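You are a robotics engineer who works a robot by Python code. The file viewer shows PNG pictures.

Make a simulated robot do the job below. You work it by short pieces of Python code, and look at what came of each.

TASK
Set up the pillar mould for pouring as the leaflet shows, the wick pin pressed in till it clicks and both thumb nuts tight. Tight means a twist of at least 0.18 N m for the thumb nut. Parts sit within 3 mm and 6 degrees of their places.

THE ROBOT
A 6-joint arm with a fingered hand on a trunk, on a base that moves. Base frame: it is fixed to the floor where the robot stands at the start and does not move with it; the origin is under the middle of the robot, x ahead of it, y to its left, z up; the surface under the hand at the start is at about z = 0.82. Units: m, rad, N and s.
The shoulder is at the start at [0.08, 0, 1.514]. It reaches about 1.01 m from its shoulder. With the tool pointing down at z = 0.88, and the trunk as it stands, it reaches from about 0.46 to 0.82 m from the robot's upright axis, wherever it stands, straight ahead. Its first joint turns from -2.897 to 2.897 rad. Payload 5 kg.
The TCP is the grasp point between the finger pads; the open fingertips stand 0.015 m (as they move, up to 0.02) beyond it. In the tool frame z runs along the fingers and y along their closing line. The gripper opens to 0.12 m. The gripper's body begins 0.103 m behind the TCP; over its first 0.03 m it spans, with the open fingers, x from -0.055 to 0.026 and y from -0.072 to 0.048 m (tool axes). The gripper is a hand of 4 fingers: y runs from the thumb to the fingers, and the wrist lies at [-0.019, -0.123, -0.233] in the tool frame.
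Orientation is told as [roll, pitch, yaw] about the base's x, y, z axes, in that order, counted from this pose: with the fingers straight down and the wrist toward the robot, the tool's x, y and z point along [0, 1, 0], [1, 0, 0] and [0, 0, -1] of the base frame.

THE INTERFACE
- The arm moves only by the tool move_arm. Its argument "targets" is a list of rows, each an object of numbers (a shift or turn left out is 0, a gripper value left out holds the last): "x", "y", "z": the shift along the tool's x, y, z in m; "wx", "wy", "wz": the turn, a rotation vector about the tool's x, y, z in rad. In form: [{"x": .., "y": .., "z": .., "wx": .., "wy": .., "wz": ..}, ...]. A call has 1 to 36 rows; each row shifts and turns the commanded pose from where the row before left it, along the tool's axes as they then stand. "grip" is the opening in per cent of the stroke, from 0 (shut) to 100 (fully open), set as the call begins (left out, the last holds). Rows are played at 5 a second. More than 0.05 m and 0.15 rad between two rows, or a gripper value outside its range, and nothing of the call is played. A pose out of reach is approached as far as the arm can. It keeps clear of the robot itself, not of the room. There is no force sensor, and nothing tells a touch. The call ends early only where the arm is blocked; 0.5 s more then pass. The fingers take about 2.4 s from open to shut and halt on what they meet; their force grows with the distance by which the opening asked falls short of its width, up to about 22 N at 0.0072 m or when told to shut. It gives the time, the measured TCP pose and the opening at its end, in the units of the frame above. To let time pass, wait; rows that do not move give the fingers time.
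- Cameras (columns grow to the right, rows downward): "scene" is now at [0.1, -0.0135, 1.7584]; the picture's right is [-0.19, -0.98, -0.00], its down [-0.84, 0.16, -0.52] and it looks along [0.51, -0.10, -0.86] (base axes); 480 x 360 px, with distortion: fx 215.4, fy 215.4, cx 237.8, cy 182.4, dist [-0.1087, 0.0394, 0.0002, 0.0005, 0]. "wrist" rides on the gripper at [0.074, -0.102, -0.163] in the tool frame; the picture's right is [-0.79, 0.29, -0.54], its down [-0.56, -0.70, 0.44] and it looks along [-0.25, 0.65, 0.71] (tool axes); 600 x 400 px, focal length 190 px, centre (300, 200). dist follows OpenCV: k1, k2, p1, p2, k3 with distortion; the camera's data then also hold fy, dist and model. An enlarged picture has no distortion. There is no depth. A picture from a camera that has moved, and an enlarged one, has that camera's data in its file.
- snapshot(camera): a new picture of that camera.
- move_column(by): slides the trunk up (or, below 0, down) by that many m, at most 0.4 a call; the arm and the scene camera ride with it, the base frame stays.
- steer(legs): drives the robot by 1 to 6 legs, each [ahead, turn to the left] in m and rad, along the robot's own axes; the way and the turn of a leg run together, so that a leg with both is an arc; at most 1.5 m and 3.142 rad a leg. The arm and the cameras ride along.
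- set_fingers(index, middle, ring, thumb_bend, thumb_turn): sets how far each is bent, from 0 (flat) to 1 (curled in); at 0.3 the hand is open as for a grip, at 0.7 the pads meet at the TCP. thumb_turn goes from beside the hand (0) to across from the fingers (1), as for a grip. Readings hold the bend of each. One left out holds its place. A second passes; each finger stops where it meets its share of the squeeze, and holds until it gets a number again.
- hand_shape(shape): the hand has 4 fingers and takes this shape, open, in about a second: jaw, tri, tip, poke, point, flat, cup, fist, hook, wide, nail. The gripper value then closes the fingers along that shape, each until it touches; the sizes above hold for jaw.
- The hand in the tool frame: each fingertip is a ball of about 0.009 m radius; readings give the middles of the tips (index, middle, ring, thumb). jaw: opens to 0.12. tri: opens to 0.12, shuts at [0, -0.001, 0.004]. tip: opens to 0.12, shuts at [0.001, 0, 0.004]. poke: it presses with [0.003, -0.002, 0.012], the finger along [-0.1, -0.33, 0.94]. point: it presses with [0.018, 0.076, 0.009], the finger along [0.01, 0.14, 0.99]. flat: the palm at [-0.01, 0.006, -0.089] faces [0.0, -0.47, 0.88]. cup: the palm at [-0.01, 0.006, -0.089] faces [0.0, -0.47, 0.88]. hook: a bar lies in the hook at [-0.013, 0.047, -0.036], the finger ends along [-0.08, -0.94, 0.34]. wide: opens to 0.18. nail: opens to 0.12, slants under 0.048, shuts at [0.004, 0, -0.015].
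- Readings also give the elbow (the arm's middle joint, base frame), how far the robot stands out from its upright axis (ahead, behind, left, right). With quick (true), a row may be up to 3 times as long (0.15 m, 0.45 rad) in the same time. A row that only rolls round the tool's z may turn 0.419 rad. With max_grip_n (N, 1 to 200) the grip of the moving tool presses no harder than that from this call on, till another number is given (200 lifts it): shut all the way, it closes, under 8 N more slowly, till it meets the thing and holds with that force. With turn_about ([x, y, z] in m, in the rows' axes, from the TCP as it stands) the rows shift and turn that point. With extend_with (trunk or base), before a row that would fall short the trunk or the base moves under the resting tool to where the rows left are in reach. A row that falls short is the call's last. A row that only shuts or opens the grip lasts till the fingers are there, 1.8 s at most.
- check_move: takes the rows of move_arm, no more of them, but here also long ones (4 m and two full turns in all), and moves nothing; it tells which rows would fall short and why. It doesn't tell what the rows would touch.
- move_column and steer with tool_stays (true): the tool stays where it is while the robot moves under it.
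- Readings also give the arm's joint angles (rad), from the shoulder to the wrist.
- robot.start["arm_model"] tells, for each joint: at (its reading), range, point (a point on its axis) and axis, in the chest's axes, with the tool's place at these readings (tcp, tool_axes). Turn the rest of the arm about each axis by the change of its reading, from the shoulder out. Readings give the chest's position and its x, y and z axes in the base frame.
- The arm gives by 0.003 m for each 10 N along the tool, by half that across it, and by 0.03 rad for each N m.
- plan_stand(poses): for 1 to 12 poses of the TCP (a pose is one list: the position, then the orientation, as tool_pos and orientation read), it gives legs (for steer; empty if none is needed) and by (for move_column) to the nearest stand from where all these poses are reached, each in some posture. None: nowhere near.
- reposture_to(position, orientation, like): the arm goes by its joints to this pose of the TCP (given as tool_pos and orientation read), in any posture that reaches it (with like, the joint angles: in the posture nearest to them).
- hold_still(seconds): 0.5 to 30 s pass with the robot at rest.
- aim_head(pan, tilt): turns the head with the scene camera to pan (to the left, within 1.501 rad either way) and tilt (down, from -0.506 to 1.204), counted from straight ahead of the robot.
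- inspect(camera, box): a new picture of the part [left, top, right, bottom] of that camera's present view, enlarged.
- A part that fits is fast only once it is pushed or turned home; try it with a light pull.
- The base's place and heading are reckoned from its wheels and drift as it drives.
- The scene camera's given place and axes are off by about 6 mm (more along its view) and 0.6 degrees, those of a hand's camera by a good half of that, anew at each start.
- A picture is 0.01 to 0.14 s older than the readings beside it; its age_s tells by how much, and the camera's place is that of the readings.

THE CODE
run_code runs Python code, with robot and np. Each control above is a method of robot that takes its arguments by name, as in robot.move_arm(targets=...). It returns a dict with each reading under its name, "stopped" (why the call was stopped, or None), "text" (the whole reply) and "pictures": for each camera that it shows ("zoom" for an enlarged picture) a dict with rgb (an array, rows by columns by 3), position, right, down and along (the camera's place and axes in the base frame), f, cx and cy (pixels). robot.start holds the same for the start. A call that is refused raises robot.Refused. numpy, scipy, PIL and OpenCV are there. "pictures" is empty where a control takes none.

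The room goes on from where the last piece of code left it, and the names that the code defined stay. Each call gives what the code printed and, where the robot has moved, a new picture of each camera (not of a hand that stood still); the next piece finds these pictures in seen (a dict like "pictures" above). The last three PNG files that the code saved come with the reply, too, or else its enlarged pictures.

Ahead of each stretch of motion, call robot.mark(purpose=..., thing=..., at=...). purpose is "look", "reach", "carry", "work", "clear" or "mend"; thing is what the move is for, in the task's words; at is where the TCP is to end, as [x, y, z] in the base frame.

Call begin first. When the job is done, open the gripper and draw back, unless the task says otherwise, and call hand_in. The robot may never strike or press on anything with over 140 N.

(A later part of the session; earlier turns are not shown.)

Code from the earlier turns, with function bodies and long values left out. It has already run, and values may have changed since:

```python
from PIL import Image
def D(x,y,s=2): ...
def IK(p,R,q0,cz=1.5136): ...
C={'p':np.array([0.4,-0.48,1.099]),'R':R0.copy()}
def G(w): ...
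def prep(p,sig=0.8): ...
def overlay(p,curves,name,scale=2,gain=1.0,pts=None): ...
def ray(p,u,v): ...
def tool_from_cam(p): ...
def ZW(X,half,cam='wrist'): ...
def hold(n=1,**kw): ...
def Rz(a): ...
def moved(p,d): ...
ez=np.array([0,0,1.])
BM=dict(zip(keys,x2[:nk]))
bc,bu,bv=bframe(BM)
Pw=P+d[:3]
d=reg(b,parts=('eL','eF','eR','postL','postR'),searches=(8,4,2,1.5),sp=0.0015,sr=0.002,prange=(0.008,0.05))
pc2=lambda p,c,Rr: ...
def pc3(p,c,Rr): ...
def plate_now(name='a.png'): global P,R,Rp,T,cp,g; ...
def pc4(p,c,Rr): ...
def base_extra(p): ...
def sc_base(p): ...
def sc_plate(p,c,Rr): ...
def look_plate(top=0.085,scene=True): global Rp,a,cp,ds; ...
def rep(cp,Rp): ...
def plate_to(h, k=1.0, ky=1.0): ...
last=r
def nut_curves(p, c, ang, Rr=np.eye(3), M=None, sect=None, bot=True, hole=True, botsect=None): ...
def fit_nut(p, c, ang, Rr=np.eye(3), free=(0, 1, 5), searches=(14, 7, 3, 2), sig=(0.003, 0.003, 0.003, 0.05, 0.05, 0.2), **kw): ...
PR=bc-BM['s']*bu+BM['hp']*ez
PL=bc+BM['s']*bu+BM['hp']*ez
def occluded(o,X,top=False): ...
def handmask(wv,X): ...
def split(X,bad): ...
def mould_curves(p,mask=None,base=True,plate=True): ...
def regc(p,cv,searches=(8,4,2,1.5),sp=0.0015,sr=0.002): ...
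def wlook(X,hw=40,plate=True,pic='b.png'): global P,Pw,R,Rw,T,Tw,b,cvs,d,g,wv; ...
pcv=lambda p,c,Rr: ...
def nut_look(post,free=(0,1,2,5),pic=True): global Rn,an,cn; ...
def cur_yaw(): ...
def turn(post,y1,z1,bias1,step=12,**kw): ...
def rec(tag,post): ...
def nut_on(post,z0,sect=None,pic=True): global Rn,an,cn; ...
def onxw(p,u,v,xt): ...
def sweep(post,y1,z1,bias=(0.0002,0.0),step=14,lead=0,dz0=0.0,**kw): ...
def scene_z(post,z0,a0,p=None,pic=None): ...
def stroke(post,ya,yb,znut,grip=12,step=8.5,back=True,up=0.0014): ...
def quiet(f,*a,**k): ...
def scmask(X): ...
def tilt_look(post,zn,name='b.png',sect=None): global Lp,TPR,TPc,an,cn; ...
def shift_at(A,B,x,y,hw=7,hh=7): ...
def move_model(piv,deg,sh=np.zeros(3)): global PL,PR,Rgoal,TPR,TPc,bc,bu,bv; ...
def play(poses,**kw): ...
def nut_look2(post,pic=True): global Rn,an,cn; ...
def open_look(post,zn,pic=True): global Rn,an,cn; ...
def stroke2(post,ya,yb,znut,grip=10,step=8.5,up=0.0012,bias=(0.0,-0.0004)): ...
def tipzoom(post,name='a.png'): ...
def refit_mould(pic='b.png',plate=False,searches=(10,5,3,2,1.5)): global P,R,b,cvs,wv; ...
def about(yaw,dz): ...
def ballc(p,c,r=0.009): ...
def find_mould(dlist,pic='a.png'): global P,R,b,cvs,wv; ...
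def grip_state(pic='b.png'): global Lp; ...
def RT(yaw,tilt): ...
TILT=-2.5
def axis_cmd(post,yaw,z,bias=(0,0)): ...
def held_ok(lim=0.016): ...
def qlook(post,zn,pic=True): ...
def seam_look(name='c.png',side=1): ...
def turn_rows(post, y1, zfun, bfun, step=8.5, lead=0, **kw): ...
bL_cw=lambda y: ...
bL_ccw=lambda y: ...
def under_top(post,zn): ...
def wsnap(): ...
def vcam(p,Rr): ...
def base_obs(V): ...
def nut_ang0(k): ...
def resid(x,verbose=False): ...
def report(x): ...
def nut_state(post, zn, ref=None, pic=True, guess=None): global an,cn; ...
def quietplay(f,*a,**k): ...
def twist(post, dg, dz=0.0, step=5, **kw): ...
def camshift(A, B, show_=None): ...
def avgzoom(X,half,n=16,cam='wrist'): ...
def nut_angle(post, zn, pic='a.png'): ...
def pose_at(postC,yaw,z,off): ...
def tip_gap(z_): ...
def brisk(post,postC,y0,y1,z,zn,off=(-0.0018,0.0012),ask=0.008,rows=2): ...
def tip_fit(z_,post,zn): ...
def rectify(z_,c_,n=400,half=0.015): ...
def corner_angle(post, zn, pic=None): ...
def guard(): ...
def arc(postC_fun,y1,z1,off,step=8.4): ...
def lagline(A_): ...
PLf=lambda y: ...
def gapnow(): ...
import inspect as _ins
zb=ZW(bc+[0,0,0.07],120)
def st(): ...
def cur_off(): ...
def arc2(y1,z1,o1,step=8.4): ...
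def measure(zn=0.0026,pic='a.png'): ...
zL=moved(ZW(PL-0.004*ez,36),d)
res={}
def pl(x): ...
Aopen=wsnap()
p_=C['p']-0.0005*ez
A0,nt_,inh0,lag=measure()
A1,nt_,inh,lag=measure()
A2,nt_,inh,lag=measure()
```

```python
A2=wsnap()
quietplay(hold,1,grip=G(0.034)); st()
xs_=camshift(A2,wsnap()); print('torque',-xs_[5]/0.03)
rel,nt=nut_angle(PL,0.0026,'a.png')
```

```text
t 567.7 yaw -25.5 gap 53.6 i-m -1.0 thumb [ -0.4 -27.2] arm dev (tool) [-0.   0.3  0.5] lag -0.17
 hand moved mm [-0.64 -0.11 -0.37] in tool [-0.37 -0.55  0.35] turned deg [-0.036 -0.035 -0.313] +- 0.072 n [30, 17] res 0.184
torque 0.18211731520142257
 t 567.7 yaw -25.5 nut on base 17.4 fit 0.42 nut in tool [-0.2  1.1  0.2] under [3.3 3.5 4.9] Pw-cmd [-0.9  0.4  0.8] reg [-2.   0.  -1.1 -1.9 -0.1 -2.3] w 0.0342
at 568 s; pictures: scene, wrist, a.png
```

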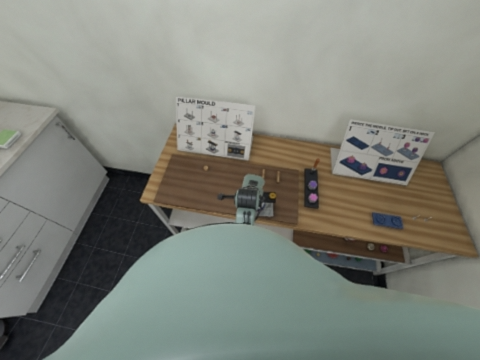

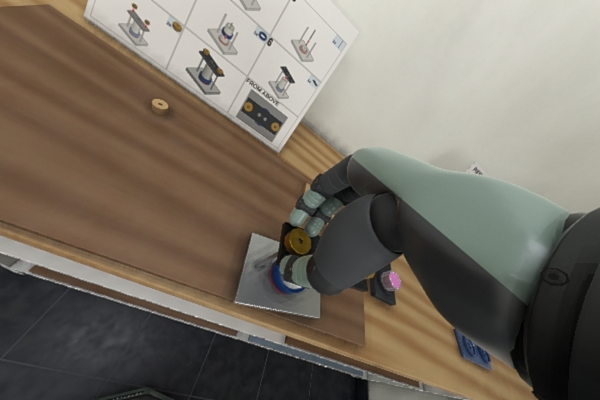

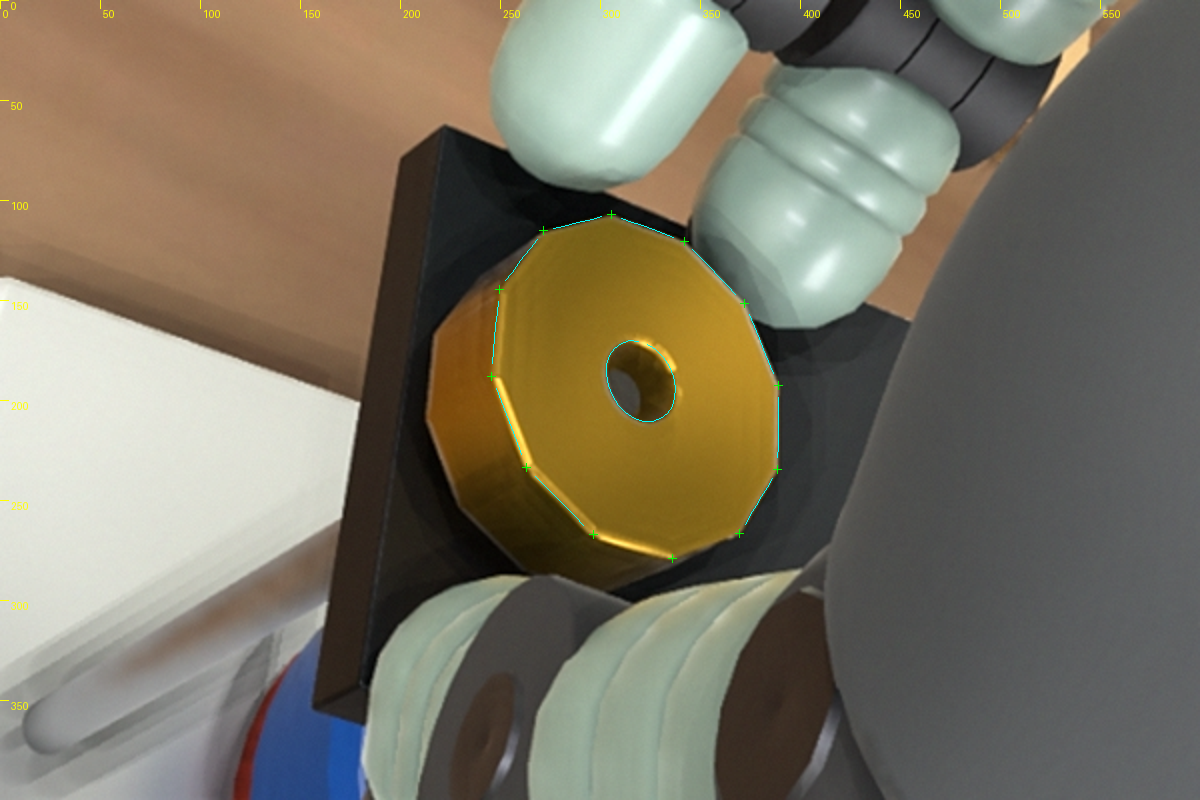

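```python
o=cur_off()+np.array([-0.0001,0.0001]); print(o*1000)
y0=cur_yaw(); y1=(17.7+np.degrees(BM['yaw'])-11)%30-90; print(y1); z0=C['p'][2]; z1=z0+0.0009
u_=np.array([0.06,0.24,0.45,0.66,0.87,1.0]); dz=np.array([0.0015,0.002,0.002,0.002,0.0014,0.0009])
poses=[pose_at(PLf(y0+(y1-y0)*s_),y0+(y1-y0)*s_,z0+h_,o) for s_,h_ in zip(u_,dz)]
robot.mark(purpose='reach',thing='left thumb nut',at=poses[-1][0].tolist())
quietplay(play,poses); st()
rel0,nt=nut_angle(PL,0.0026,'a.png'); print('in hand',(rel0+np.degrees(BM['yaw'])-cur_yaw())%30-15)
Aopen=wsnap()
```

```text
[-0.8051  1.0365]
-65.88783122393299
t 569.3 yaw -65.9 gap 53.6 i-m -1.0 thumb [ -0.4 -27.2] arm dev (tool) [-0.3  0.3  0.5] lag -0.29
 t 569.3 yaw -65.9 nut on base 17.9 fit 0.44 nut in tool [ 0.1  0.3 -0.2] under [3.6 3.8 5.2] Pw-cmd [-1.7  0.4 -0.5] reg [-2.6 -0.4 -0.5 -2.6  0.8 -1.5] w 0.0342
in hand -3.756690336625752
at 569 s; pictures: scene, wrist, a.png
```

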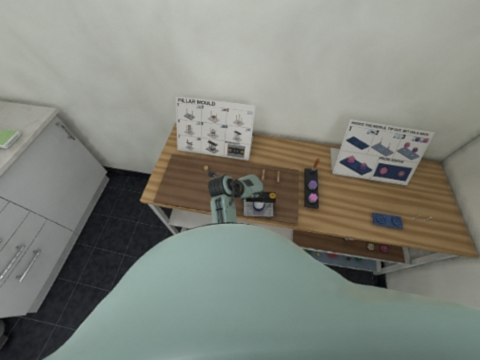

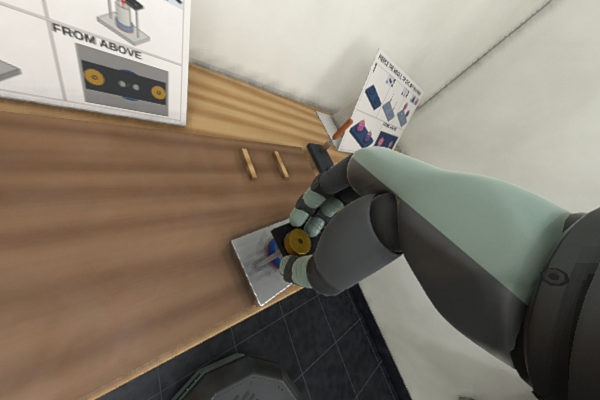

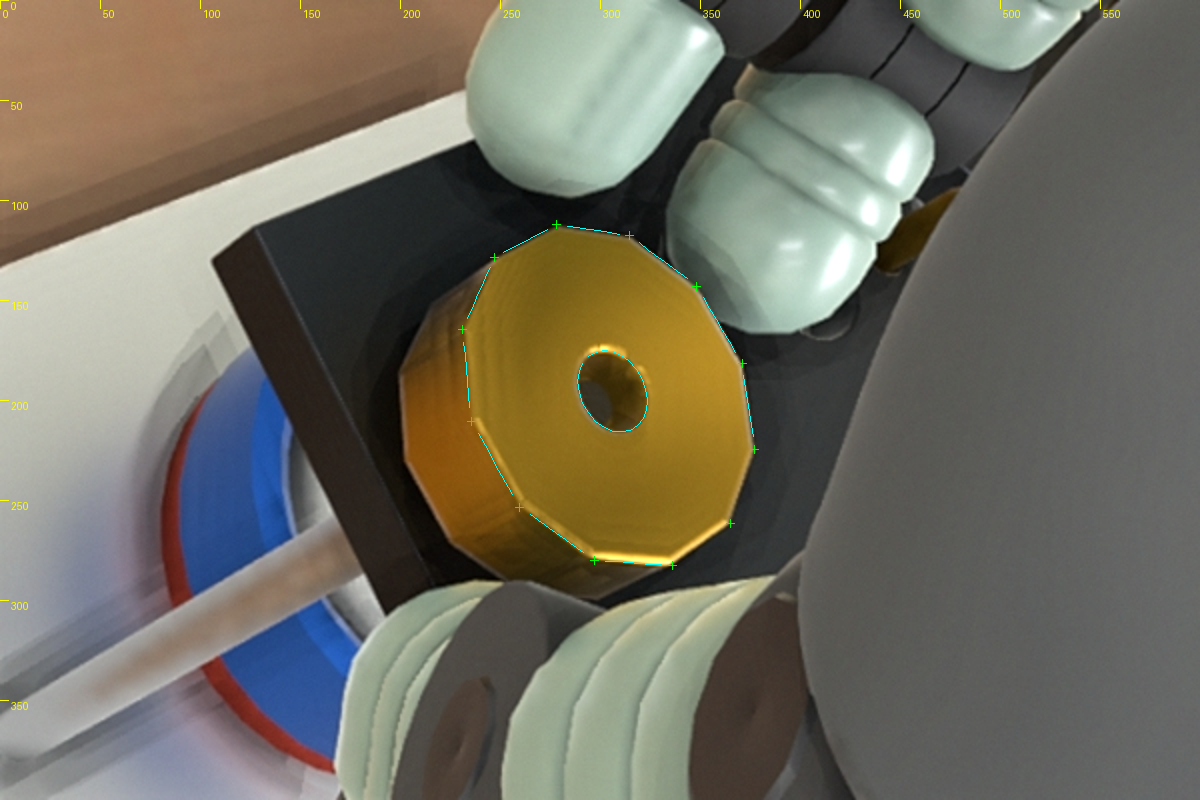

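```python
def nut_depth(n=3):
    out=[]
    for k in range(n):
        z_=moved(ZW(PL-0.004*ez,36),d); prep(z_)
        c_,a_,_=quiet(fit_nut,z_,Pw+Rw@nt,np.radians(rel0)+BM['yaw'],free=(0,1,2,5),sig=(0.003,0.003,0.004,0.03,0.03,0.2),searches=(6,4,2,1.5),sect=[(-60,50),(-180,-60),(110,180)],botsect=[(-60,10)])
        out.append((c_-Pw)@Rw*1000)
    overlay(z_,fit_nut.cv,'a.png',gain=1.6); print(np.array(out).round(2)); return np.mean(out,0)
nut_depth()
# the same fit on the picture kept from the earlier, known height (nut top at tool z = +1.1)
Pz,Rz_=tool_from_cam(zL) if False else (None,None)
prep(zL); c_,a_,_=quiet(fit_nut,zL,res['L'][0],res['L'][1],free=(0,1,2,5),sig=(0.003,0.003,0.004,0.03,0.03,0.2),searches=(6,4,2,1.5),sect=[(-60,50),(-180,-60),(110,180)],botsect=[(-60,10)])
print('earlier: dist to camera',np.linalg.norm(c_-zL['position'])*1000,'z-post',(c_-PL)*1000, 'cam z',zL['position'][2])
z_=moved(ZW(PL-0.004*ez,36),d); prep(z_); c_,a_,_=quiet(fit_nut,z_,Pw+Rw@nt,np.radians(rel0)+BM['yaw'],free=(0,1,2,5),sig=(0.003,0.003,0.004,0.03,0.03,0.2),searches=(6,4,2,1.5),sect=[(-60,50),(-180,-60),(110,180)],botsect=[(-60,10)])
print('now: dist to camera',np.linalg.norm(c_-z_['position'])*1000,'z-post',(c_-PL)*1000,'cam z',z_['position'][2])
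wlook(PL,45,pic='b.png')
```

```text
[[-0.6   1.36  1.37]
 [-0.63  1.41  1.43]
 [-0.62  1.41  1.43]]
earlier: dist to camera 206.07838255353417 z-post [0.3011 0.0776 2.3804] cam z 1.1198725991894278
now: dist to camera 205.69832733784972 z-post [-0.1184 -0.5979  1.0697] cam z 1.1183182789906014
 reg [-2.63 -0.41 -0.55 -2.59  0.84 -1.48] 0.14 88
 Pw-cmd [-1.66  0.35 -0.46] ori [ -0.23  -3.07 -66.29]
at 569 s; pictures: a.png, b.png
```

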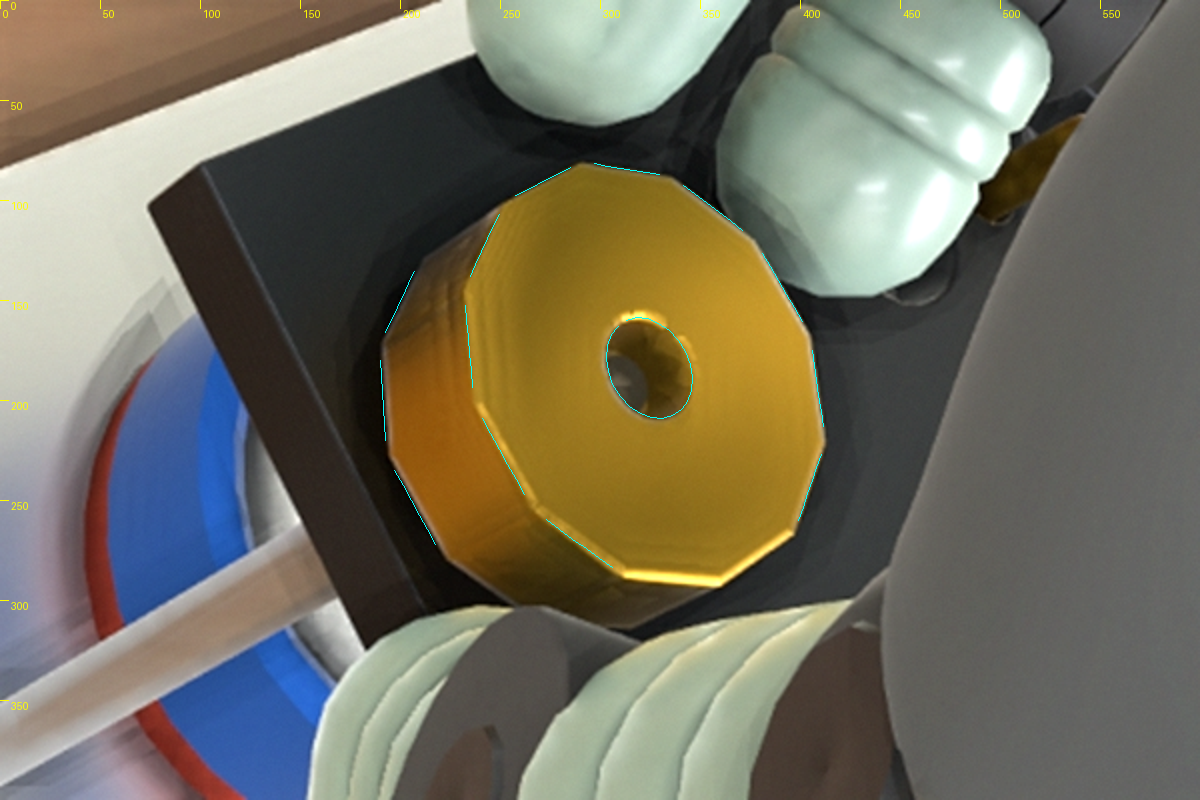

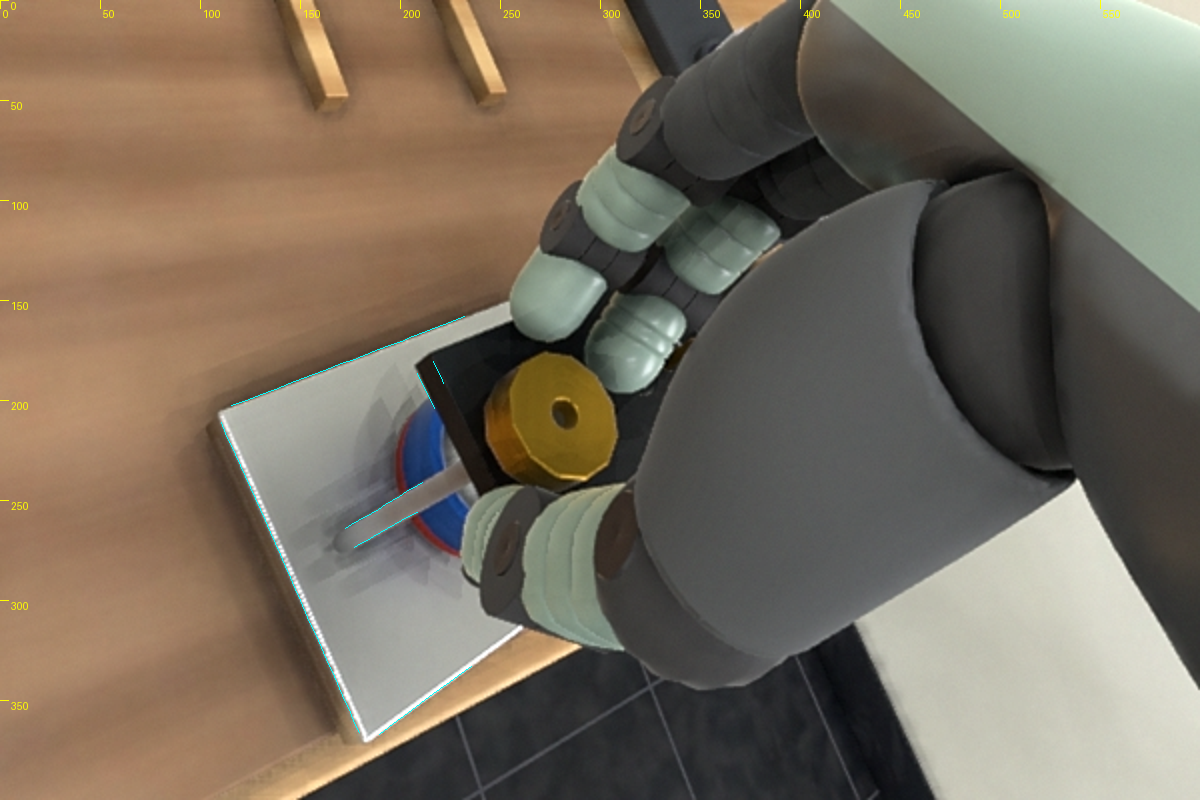

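```python
robot.mark(purpose='work',thing='left thumb nut',at=C['p'].tolist())
quietplay(hold,1,grip=G(0.008),max_grip_n=200); t_,dv_=st(); A0,nt_,inh0,lag=measure(); camshift(Aopen,A0)
if gapnow()>0.036 and abs(t_[0,1]-t_[1,1]+1)<2.2:
    ax=np.array([-0.0007,0.0013,0.004]); twist(PL,-12,step=4); t_,dv_=st(); A1,nt_,inh,lag=measure(pic='b.png'); lagline(A1)
```

```text
t 570.6 yaw -65.9 gap 36.4 i-m -1.0 thumb [ -0.5 -18.8] arm dev (tool) [-0.3  0.3  0.6] lag -0.17
    nut on base 16.0 in hand -5.7 in tool [ 0.   0.2 -0.1] cam lag -0.22 reg [-2.1 -0.2 -2.2 -1.8  0.3 -2.8]
 hand moved mm [ 0.13  0.08 -0.23] in tool [ 0.15 -0.03  0.23] turned deg [ 0.015 -0.097  0.112] +- 0.01 n [40, 45] res 0.066
t 571.9 yaw -77.9 gap 36.8 i-m -1.8 thumb [ -3.2 -19.5] arm dev (tool) [ 0.7 -0.   1.3] lag -0.03
    nut on base 12.0 in hand 2.3 in tool [-0.4  0.3  0. ] cam lag -0.15 reg [-3.2 -1.2 -1.8 -2.   1.5 -2. ]
   lag by reading -0.03, by camera place -0.04
at 572 s; pictures: scene, wrist, a.png, b.png
```

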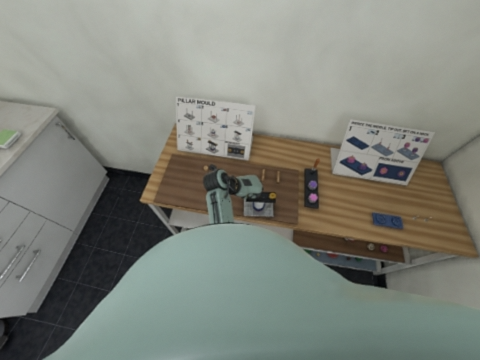

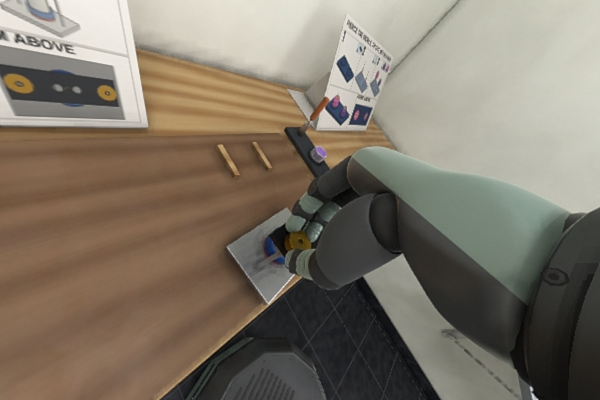

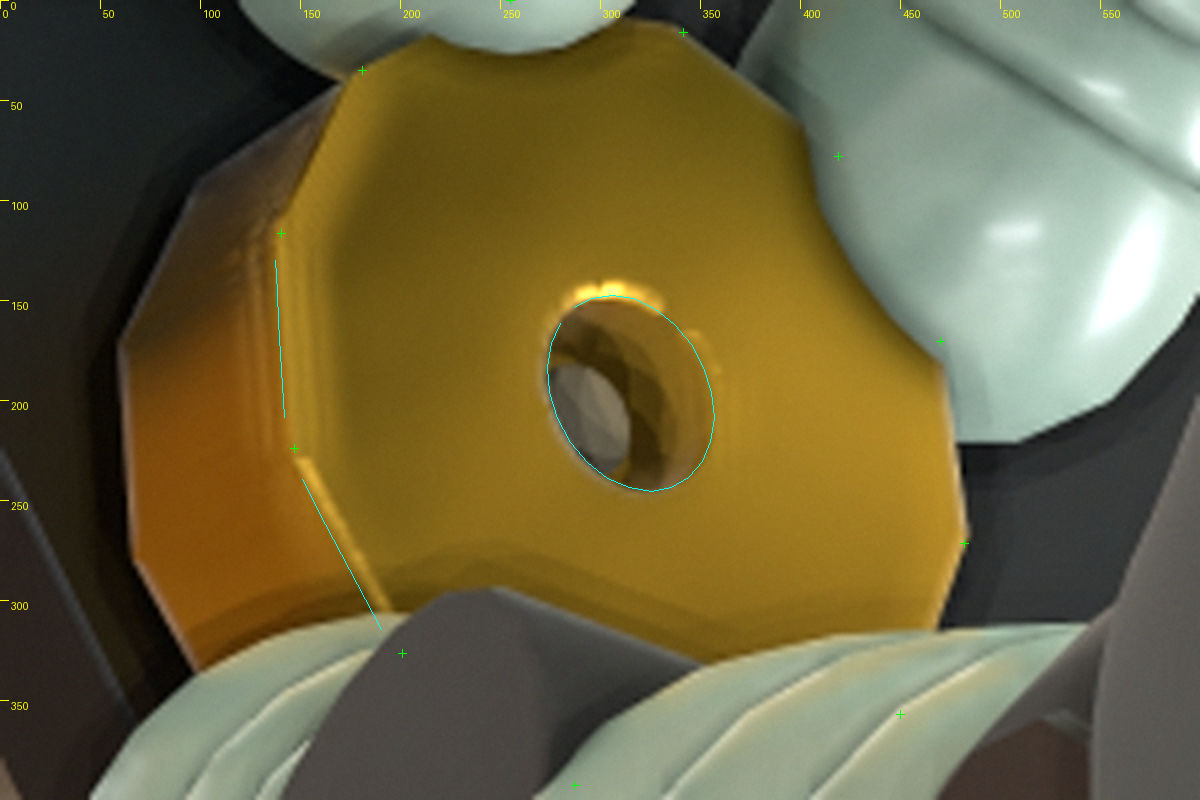

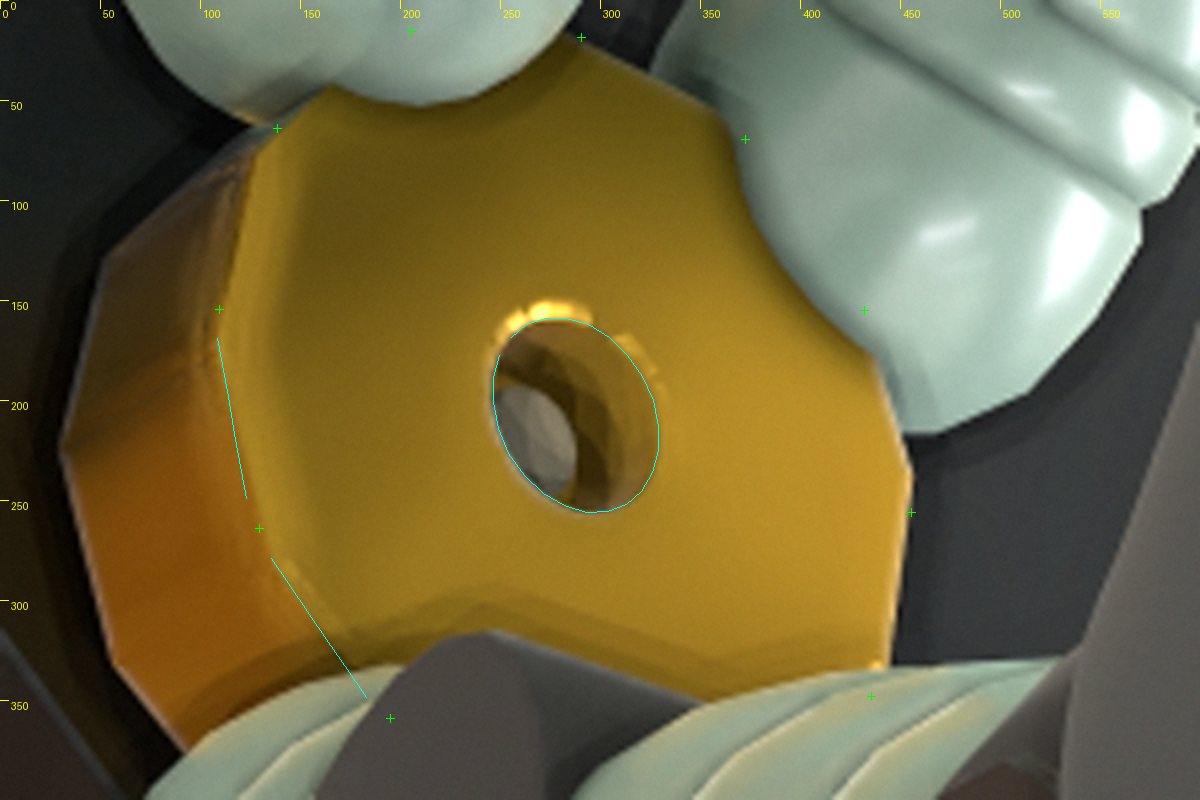

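```python
ax=np.array([-0.0009,0.0013,0.004]); twist(PL,-11,step=4); t_,dv_=st(); A2,nt_,inh,lag=measure(pic='b.png'); lagline(A2)
```

```text
t 572.9 yaw -88.9 gap 36.0 i-m -1.8 thumb [ -5.1 -18.7] arm dev (tool) [ 0.6 -0.1  1.2] lag 0.42
    nut on base 17.9 in hand -10.8 in tool [-0.3  0.5  0.2] cam lag 0.21 reg [-2.8 -0.1  0.2 -3.1  0.3 -1.7]
   lag by reading 0.42, by camera place 0.31
at 573 s; pictures: scene, wrist, b.png
```

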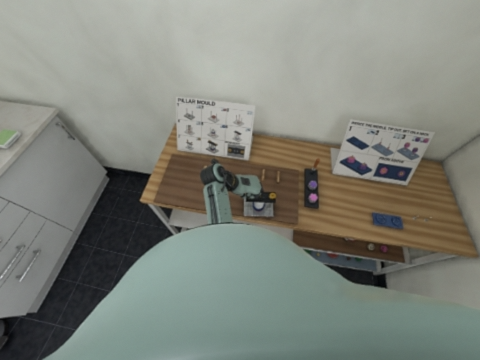

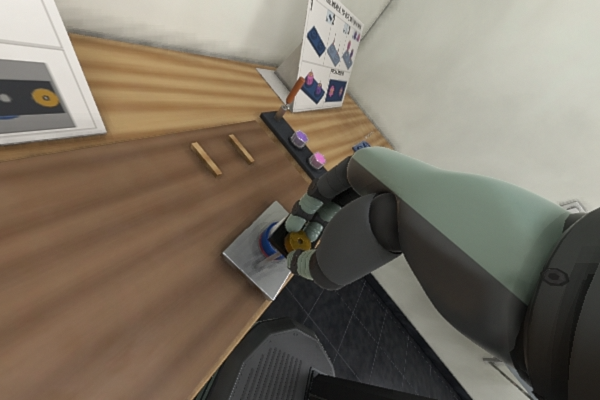

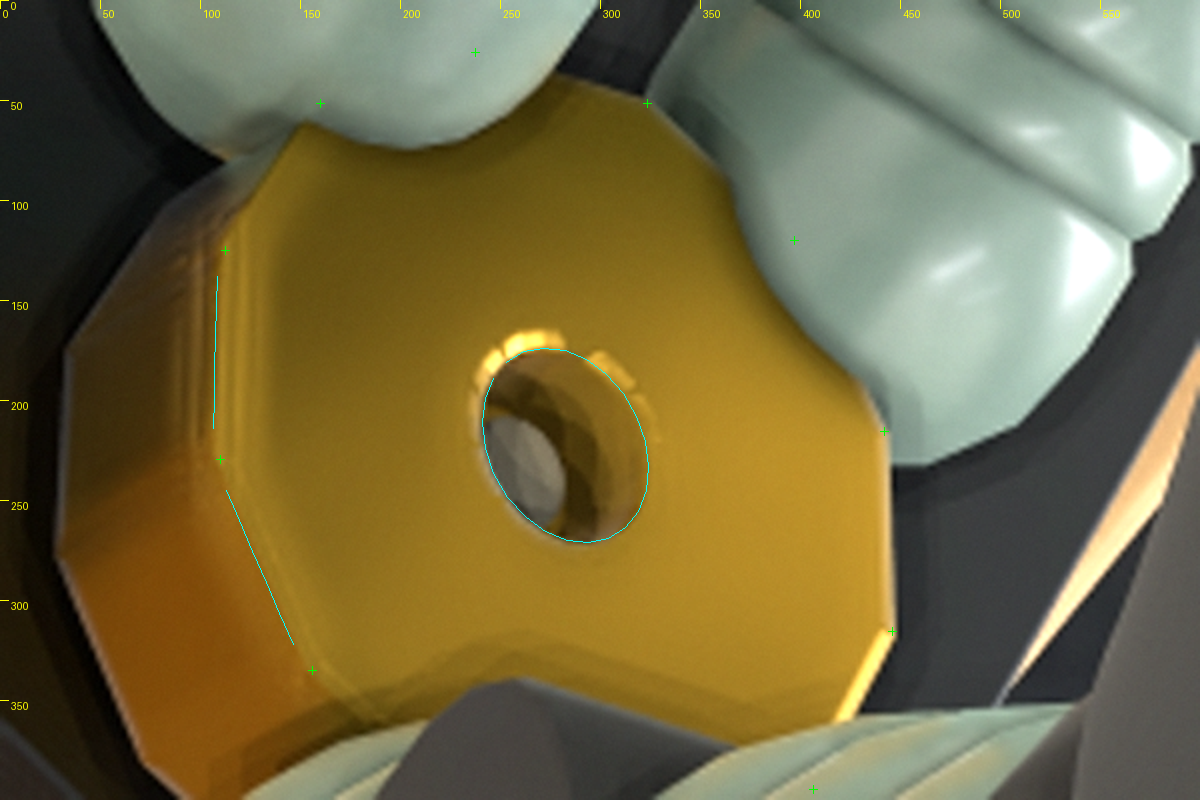

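```python
A2=wsnap(); A2b=wsnap()
quietplay(hold,1,grip=G(0.036)); st()
B_=wsnap(); B2_=wsnap()
for a_,b_ in ((A2,B_),(A2b,B2_)):
    xs_=camshift(a_,b_); print('torque',-xs_[5]/0.03)
rel0,nt=nut_angle(PL,0.0026,'a.png')
```

```text
t 574.6 yaw -88.9 gap 54.3 i-m -0.2 thumb [  0.  -27.8] arm dev (tool) [-0.6  0.7  0. ] lag -0.04
 hand moved mm [-0.17 -0.33  0.32] in tool [-0.18  0.35 -0.31] turned deg [ 0.045  0.047 -0.43 ] +- 0.012 n [42, 70] res 0.112
torque 0.24994721934425837
 hand moved mm [-0.2  -0.39  0.34] in tool [-0.21  0.4  -0.32] turned deg [ 0.051  0.048 -0.428] +- 0.012 n [42, 63] res 0.109
torque 0.24899271666074468
 t 574.6 yaw -88.9 nut on base 18.1 fit 0.49 nut in tool [0.1 0.2 0.6] under [3.2 3.4 4.1] Pw-cmd [-2.1  0.7  0.3] reg [-3.3  0.6 -0.9 -3.6  0.7 -2.3] w 0.0375
at 575 s; pictures: scene, wrist, a.png
```

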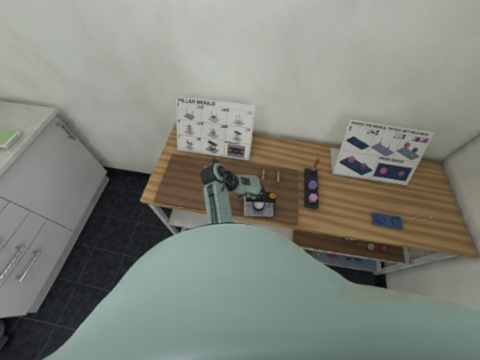

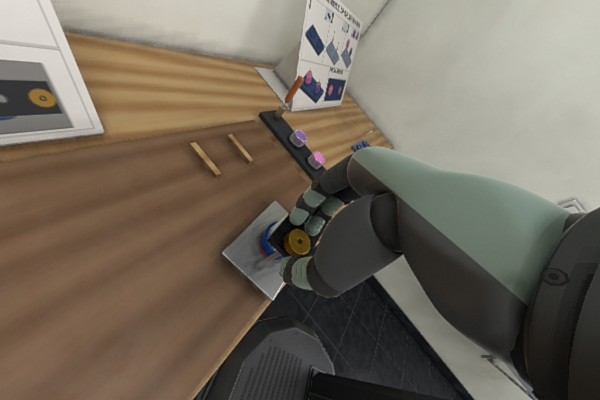

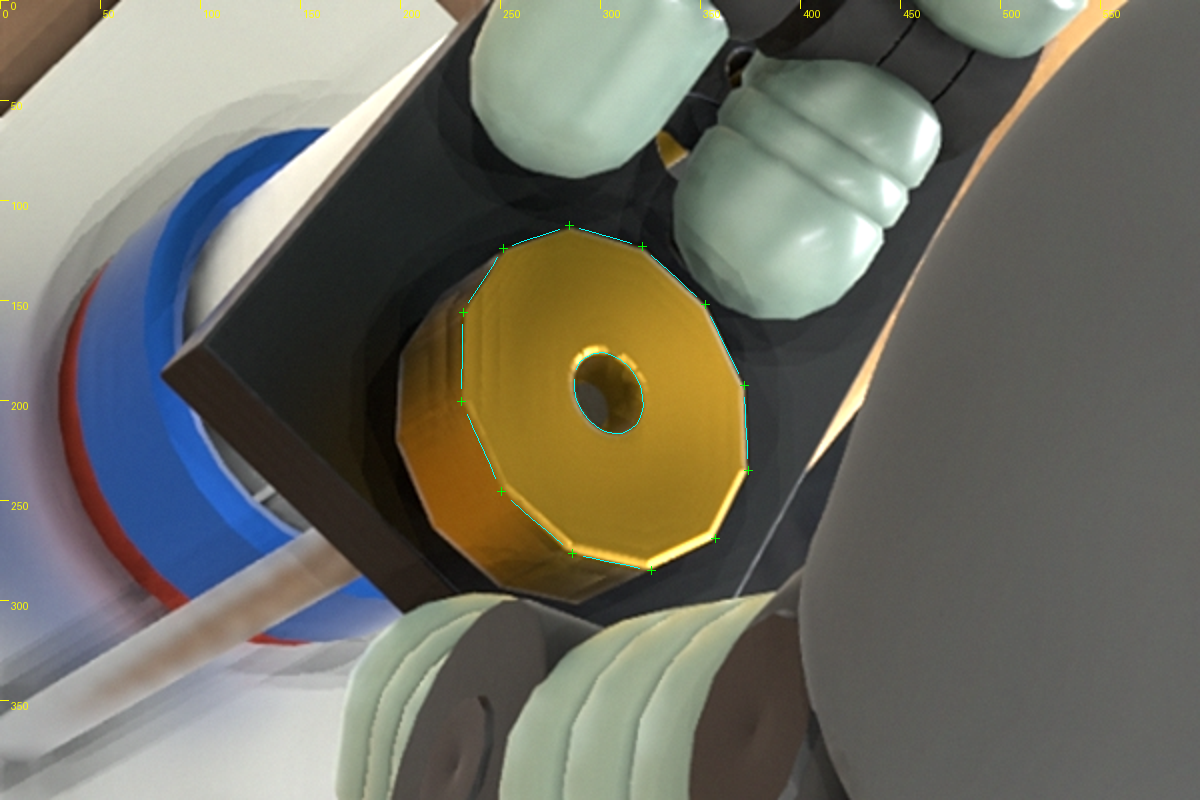

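```python
wlook(PL,45,pic='b.png')
zs_=moved(ZW(bc+0.0222*bu+[0,0,0.02],16),d)
refs=[np.array([bc+0.02225*(Rz(a_)@bu)+[0,0,h_] for h_ in (0.026,0.034)]) for a_ in (-6,0,6)]
overlay(zs_,refs,'a.png',gain=1.3)
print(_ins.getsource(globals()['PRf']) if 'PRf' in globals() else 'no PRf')
# earlier poses on the right nut, for the command offset
print('PR before',np.array([0.4954,-0.2445]),'cmd at yaw 68',(0.4938,-0.2461,0.9603))
Rr=RT(68,TILT); print((np.array([0.4938,-0.2461,0.9603])+Rr@np.array([-0.001,0.0013,0.004]))[:2]-np.array([0.4954,-0.2445]))
```

```text
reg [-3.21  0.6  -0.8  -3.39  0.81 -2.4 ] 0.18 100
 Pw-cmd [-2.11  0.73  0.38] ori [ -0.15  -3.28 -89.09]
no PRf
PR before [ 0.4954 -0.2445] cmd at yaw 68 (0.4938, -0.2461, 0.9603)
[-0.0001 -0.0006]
at 575 s; pictures: b.png, a.png
```

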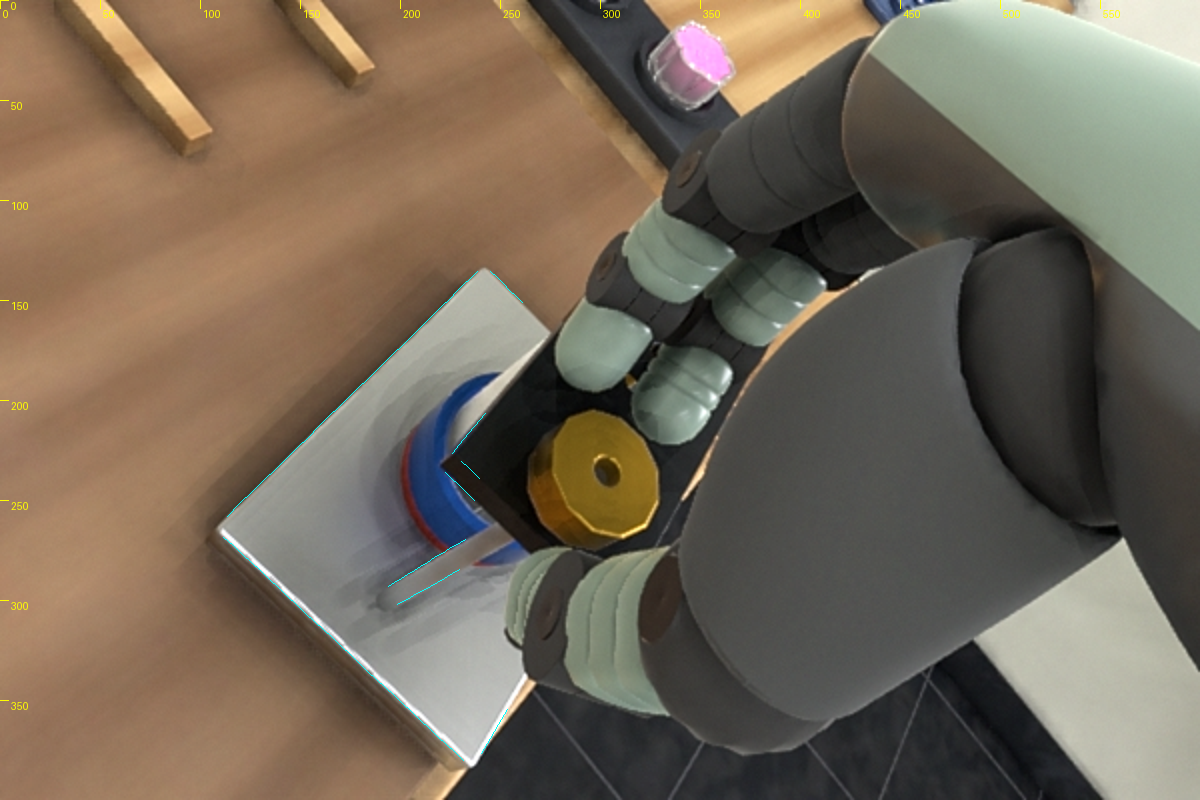

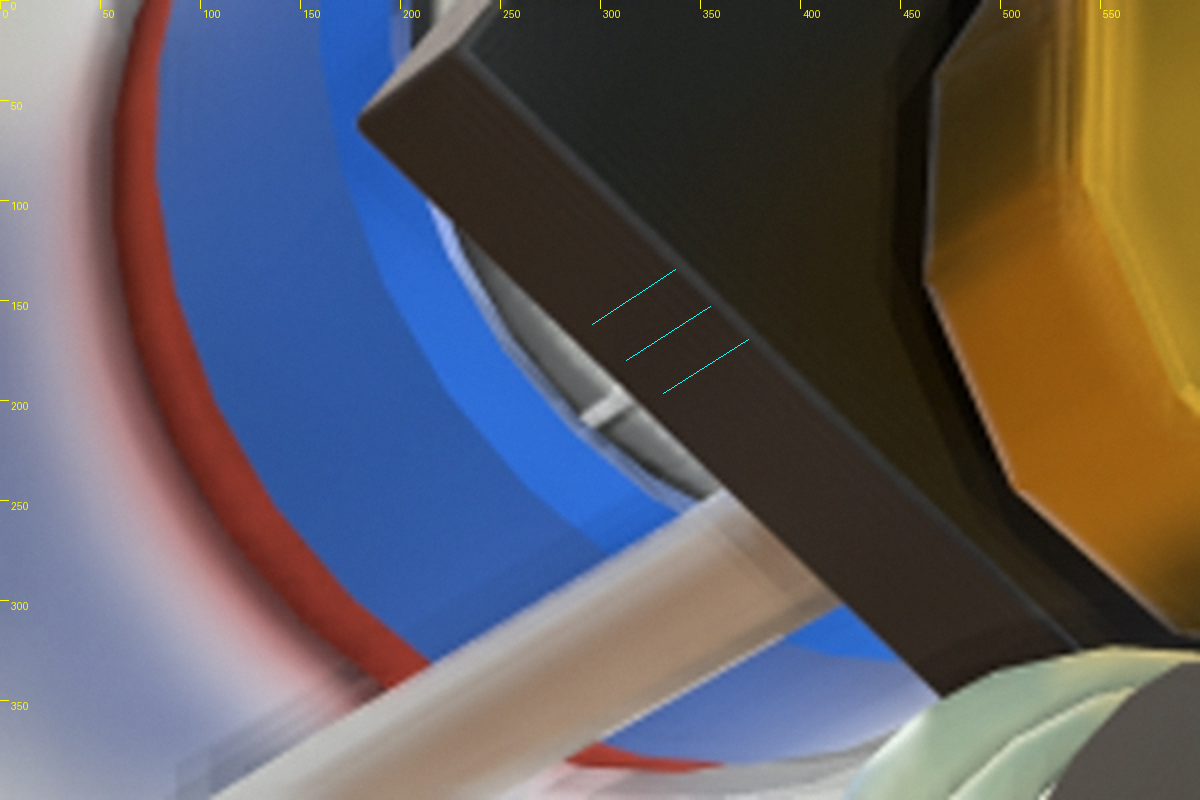

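```python
def cyl_hit(p,u,v,r=0.02225,c=None):
    c=bc if c is None else c
    o,dv=ray(p,u,v); a=dv[:2]@dv[:2]; b_=2*(o-c)[:2]@dv[:2]; cc=(o-c)[:2]@(o-c)[:2]-r*r
    t=(-b_-np.sqrt(b_*b_-4*a*cc))/(2*a); X=o+t*dv-c
    return np.degrees(np.arctan2(X@np.cross(ez,bu),X@bu)),X[2]*1000
for uv in [(583,412),(610,393),(598,428),(628,408)]: print(uv,cyl_hit(zs_,*D(*uv)))
zb2=moved(zb,np.array([-0.0035,-0.0012,0,0,0,0])); cv_=mould_curves(zb2,lambda X:X[:,2]>0.93,plate=False)
db=regc(zb2,cv_); zb2=moved(zb2,db)
refs=[np.array([bc+0.02225*(Rz(a_)@bu)+[0,0,h_] for h_ in (0.012,0.018)]) for a_ in (-6,0,6)]+[np.array([bc+0.02225*(Rz(a_)@bu)+[0,0,h_] for h_ in (0.036,0.042)]) for a_ in (-6,0,6)]
overlay(zb2,cv_+refs,'tmp.png',scale=6,gain=1.3)
im=Image.open('tmp.png'); im.crop((1200,1300,2000,1900)).save('a.png')
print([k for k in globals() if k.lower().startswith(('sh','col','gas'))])
```

```text
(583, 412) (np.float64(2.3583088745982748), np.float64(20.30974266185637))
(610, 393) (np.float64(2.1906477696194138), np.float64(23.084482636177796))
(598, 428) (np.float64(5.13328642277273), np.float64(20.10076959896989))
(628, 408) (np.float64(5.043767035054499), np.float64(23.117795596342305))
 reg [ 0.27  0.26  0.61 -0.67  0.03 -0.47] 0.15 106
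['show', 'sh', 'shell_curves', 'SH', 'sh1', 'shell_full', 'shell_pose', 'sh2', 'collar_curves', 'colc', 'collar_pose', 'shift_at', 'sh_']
at 575 s; pictures: a.png
```

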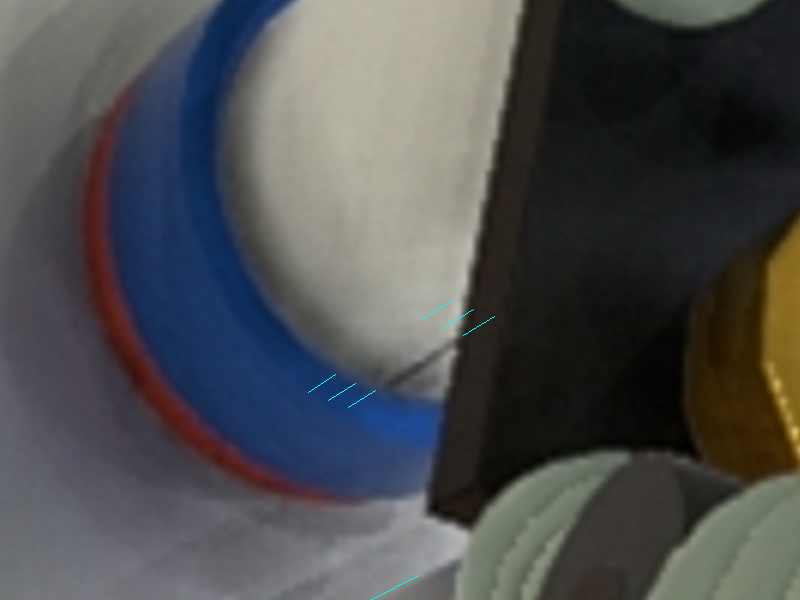

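```python
zs_L89=zs_; zb_L113=zb2
yR=69.4; PRc=PR+np.array([-0.0001,-0.0006,0]); OFFR=(-0.0006,0.0013)
pe,Re=pose_at(PRc,yR,0.9655,OFFR)
robot.mark(purpose='reach',thing='right thumb nut',at=pe.tolist())
y0=cur_yaw(); p0=C['p'].copy(); o0=cur_off()
n=22; poses=[]
sm=lambda s:s*s*(3-2*s)
w_=np.ones(n); w_[0]=w_[-1]=0.4; w_[1]=w_[-2]=0.8; u_=np.cumsum(w_)/w_.sum()
for k,s_ in enumerate(u_):
    y_=y0+(yR-y0)*s_; m_=sm(np.clip((s_-0.16)/0.66,0,1))
    z_=p0[2]+(0.993-p0[2])*sm(np.clip(s_/0.17,0,1)) if s_<0.5 else 0.9655+(0.993-0.9655)*sm(np.clip((1-s_)/0.17,0,1))
    poses.append(pose_at(PLf(y_)*(1-m_)+PRc*m_,y_,z_,o0*(1-m_)+np.array(OFFR)*m_))
q=np.array(last['joint angles']); qs=[]
for p_,R_ in poses:
    q,e=IK(p_,R_,q,1.549); assert e<5e-4,(e,q); qs.append(q)
print(np.abs(np.diff(qs,axis=0)).max(0).round(2), np.array([p for p,_ in poses])[:,2].round(4))
quietplay(play,poses); st()
rel0,nt=nut_angle(PR,0.0024,'a.png'); print('in hand',(rel0+np.degrees(BM['yaw'])-cur_yaw())%30-15)
wlook(PR,45,pic='b.png')
zs_R=seam_look('c.png',side=-1)
```

```text
[0.09 0.05 0.   0.1  0.15 0.08 0.22] [0.9651 0.9721 0.9842 0.9925 0.993  0.993  0.993  0.993  0.993  0.993  0.993  0.993  0.993  0.993  0.993  0.993  0.993  0.9925 0.9847 0.9731 0.9665
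 0.9655]
t 579.4 yaw 69.4 gap 54.3 i-m -0.2 thumb [  0.  -27.8] arm dev (tool) [0.1 0.7 0. ] lag -0.24
 t 579.4 yaw 69.4 nut on base 2.8 fit 0.74 nut in tool [-2.7  0.2  4.9] under [-0.8 -0.6 -0.6] Pw-cmd [-1.2  2.9  3. ] reg [-1.5  2.4  1.8 -2.5 -2.1 -0.9] w 0.0375
in hand -4.218102651125861
 reg [-1.51  2.46  1.78 -2.68 -2.19 -0.96] 0.29 164
 Pw-cmd [-1.23  2.95  2.99] ori [-0.33 -2.5  69.23]
at 579 s; pictures: scene, wrist, a.png, b.png, c.png
```

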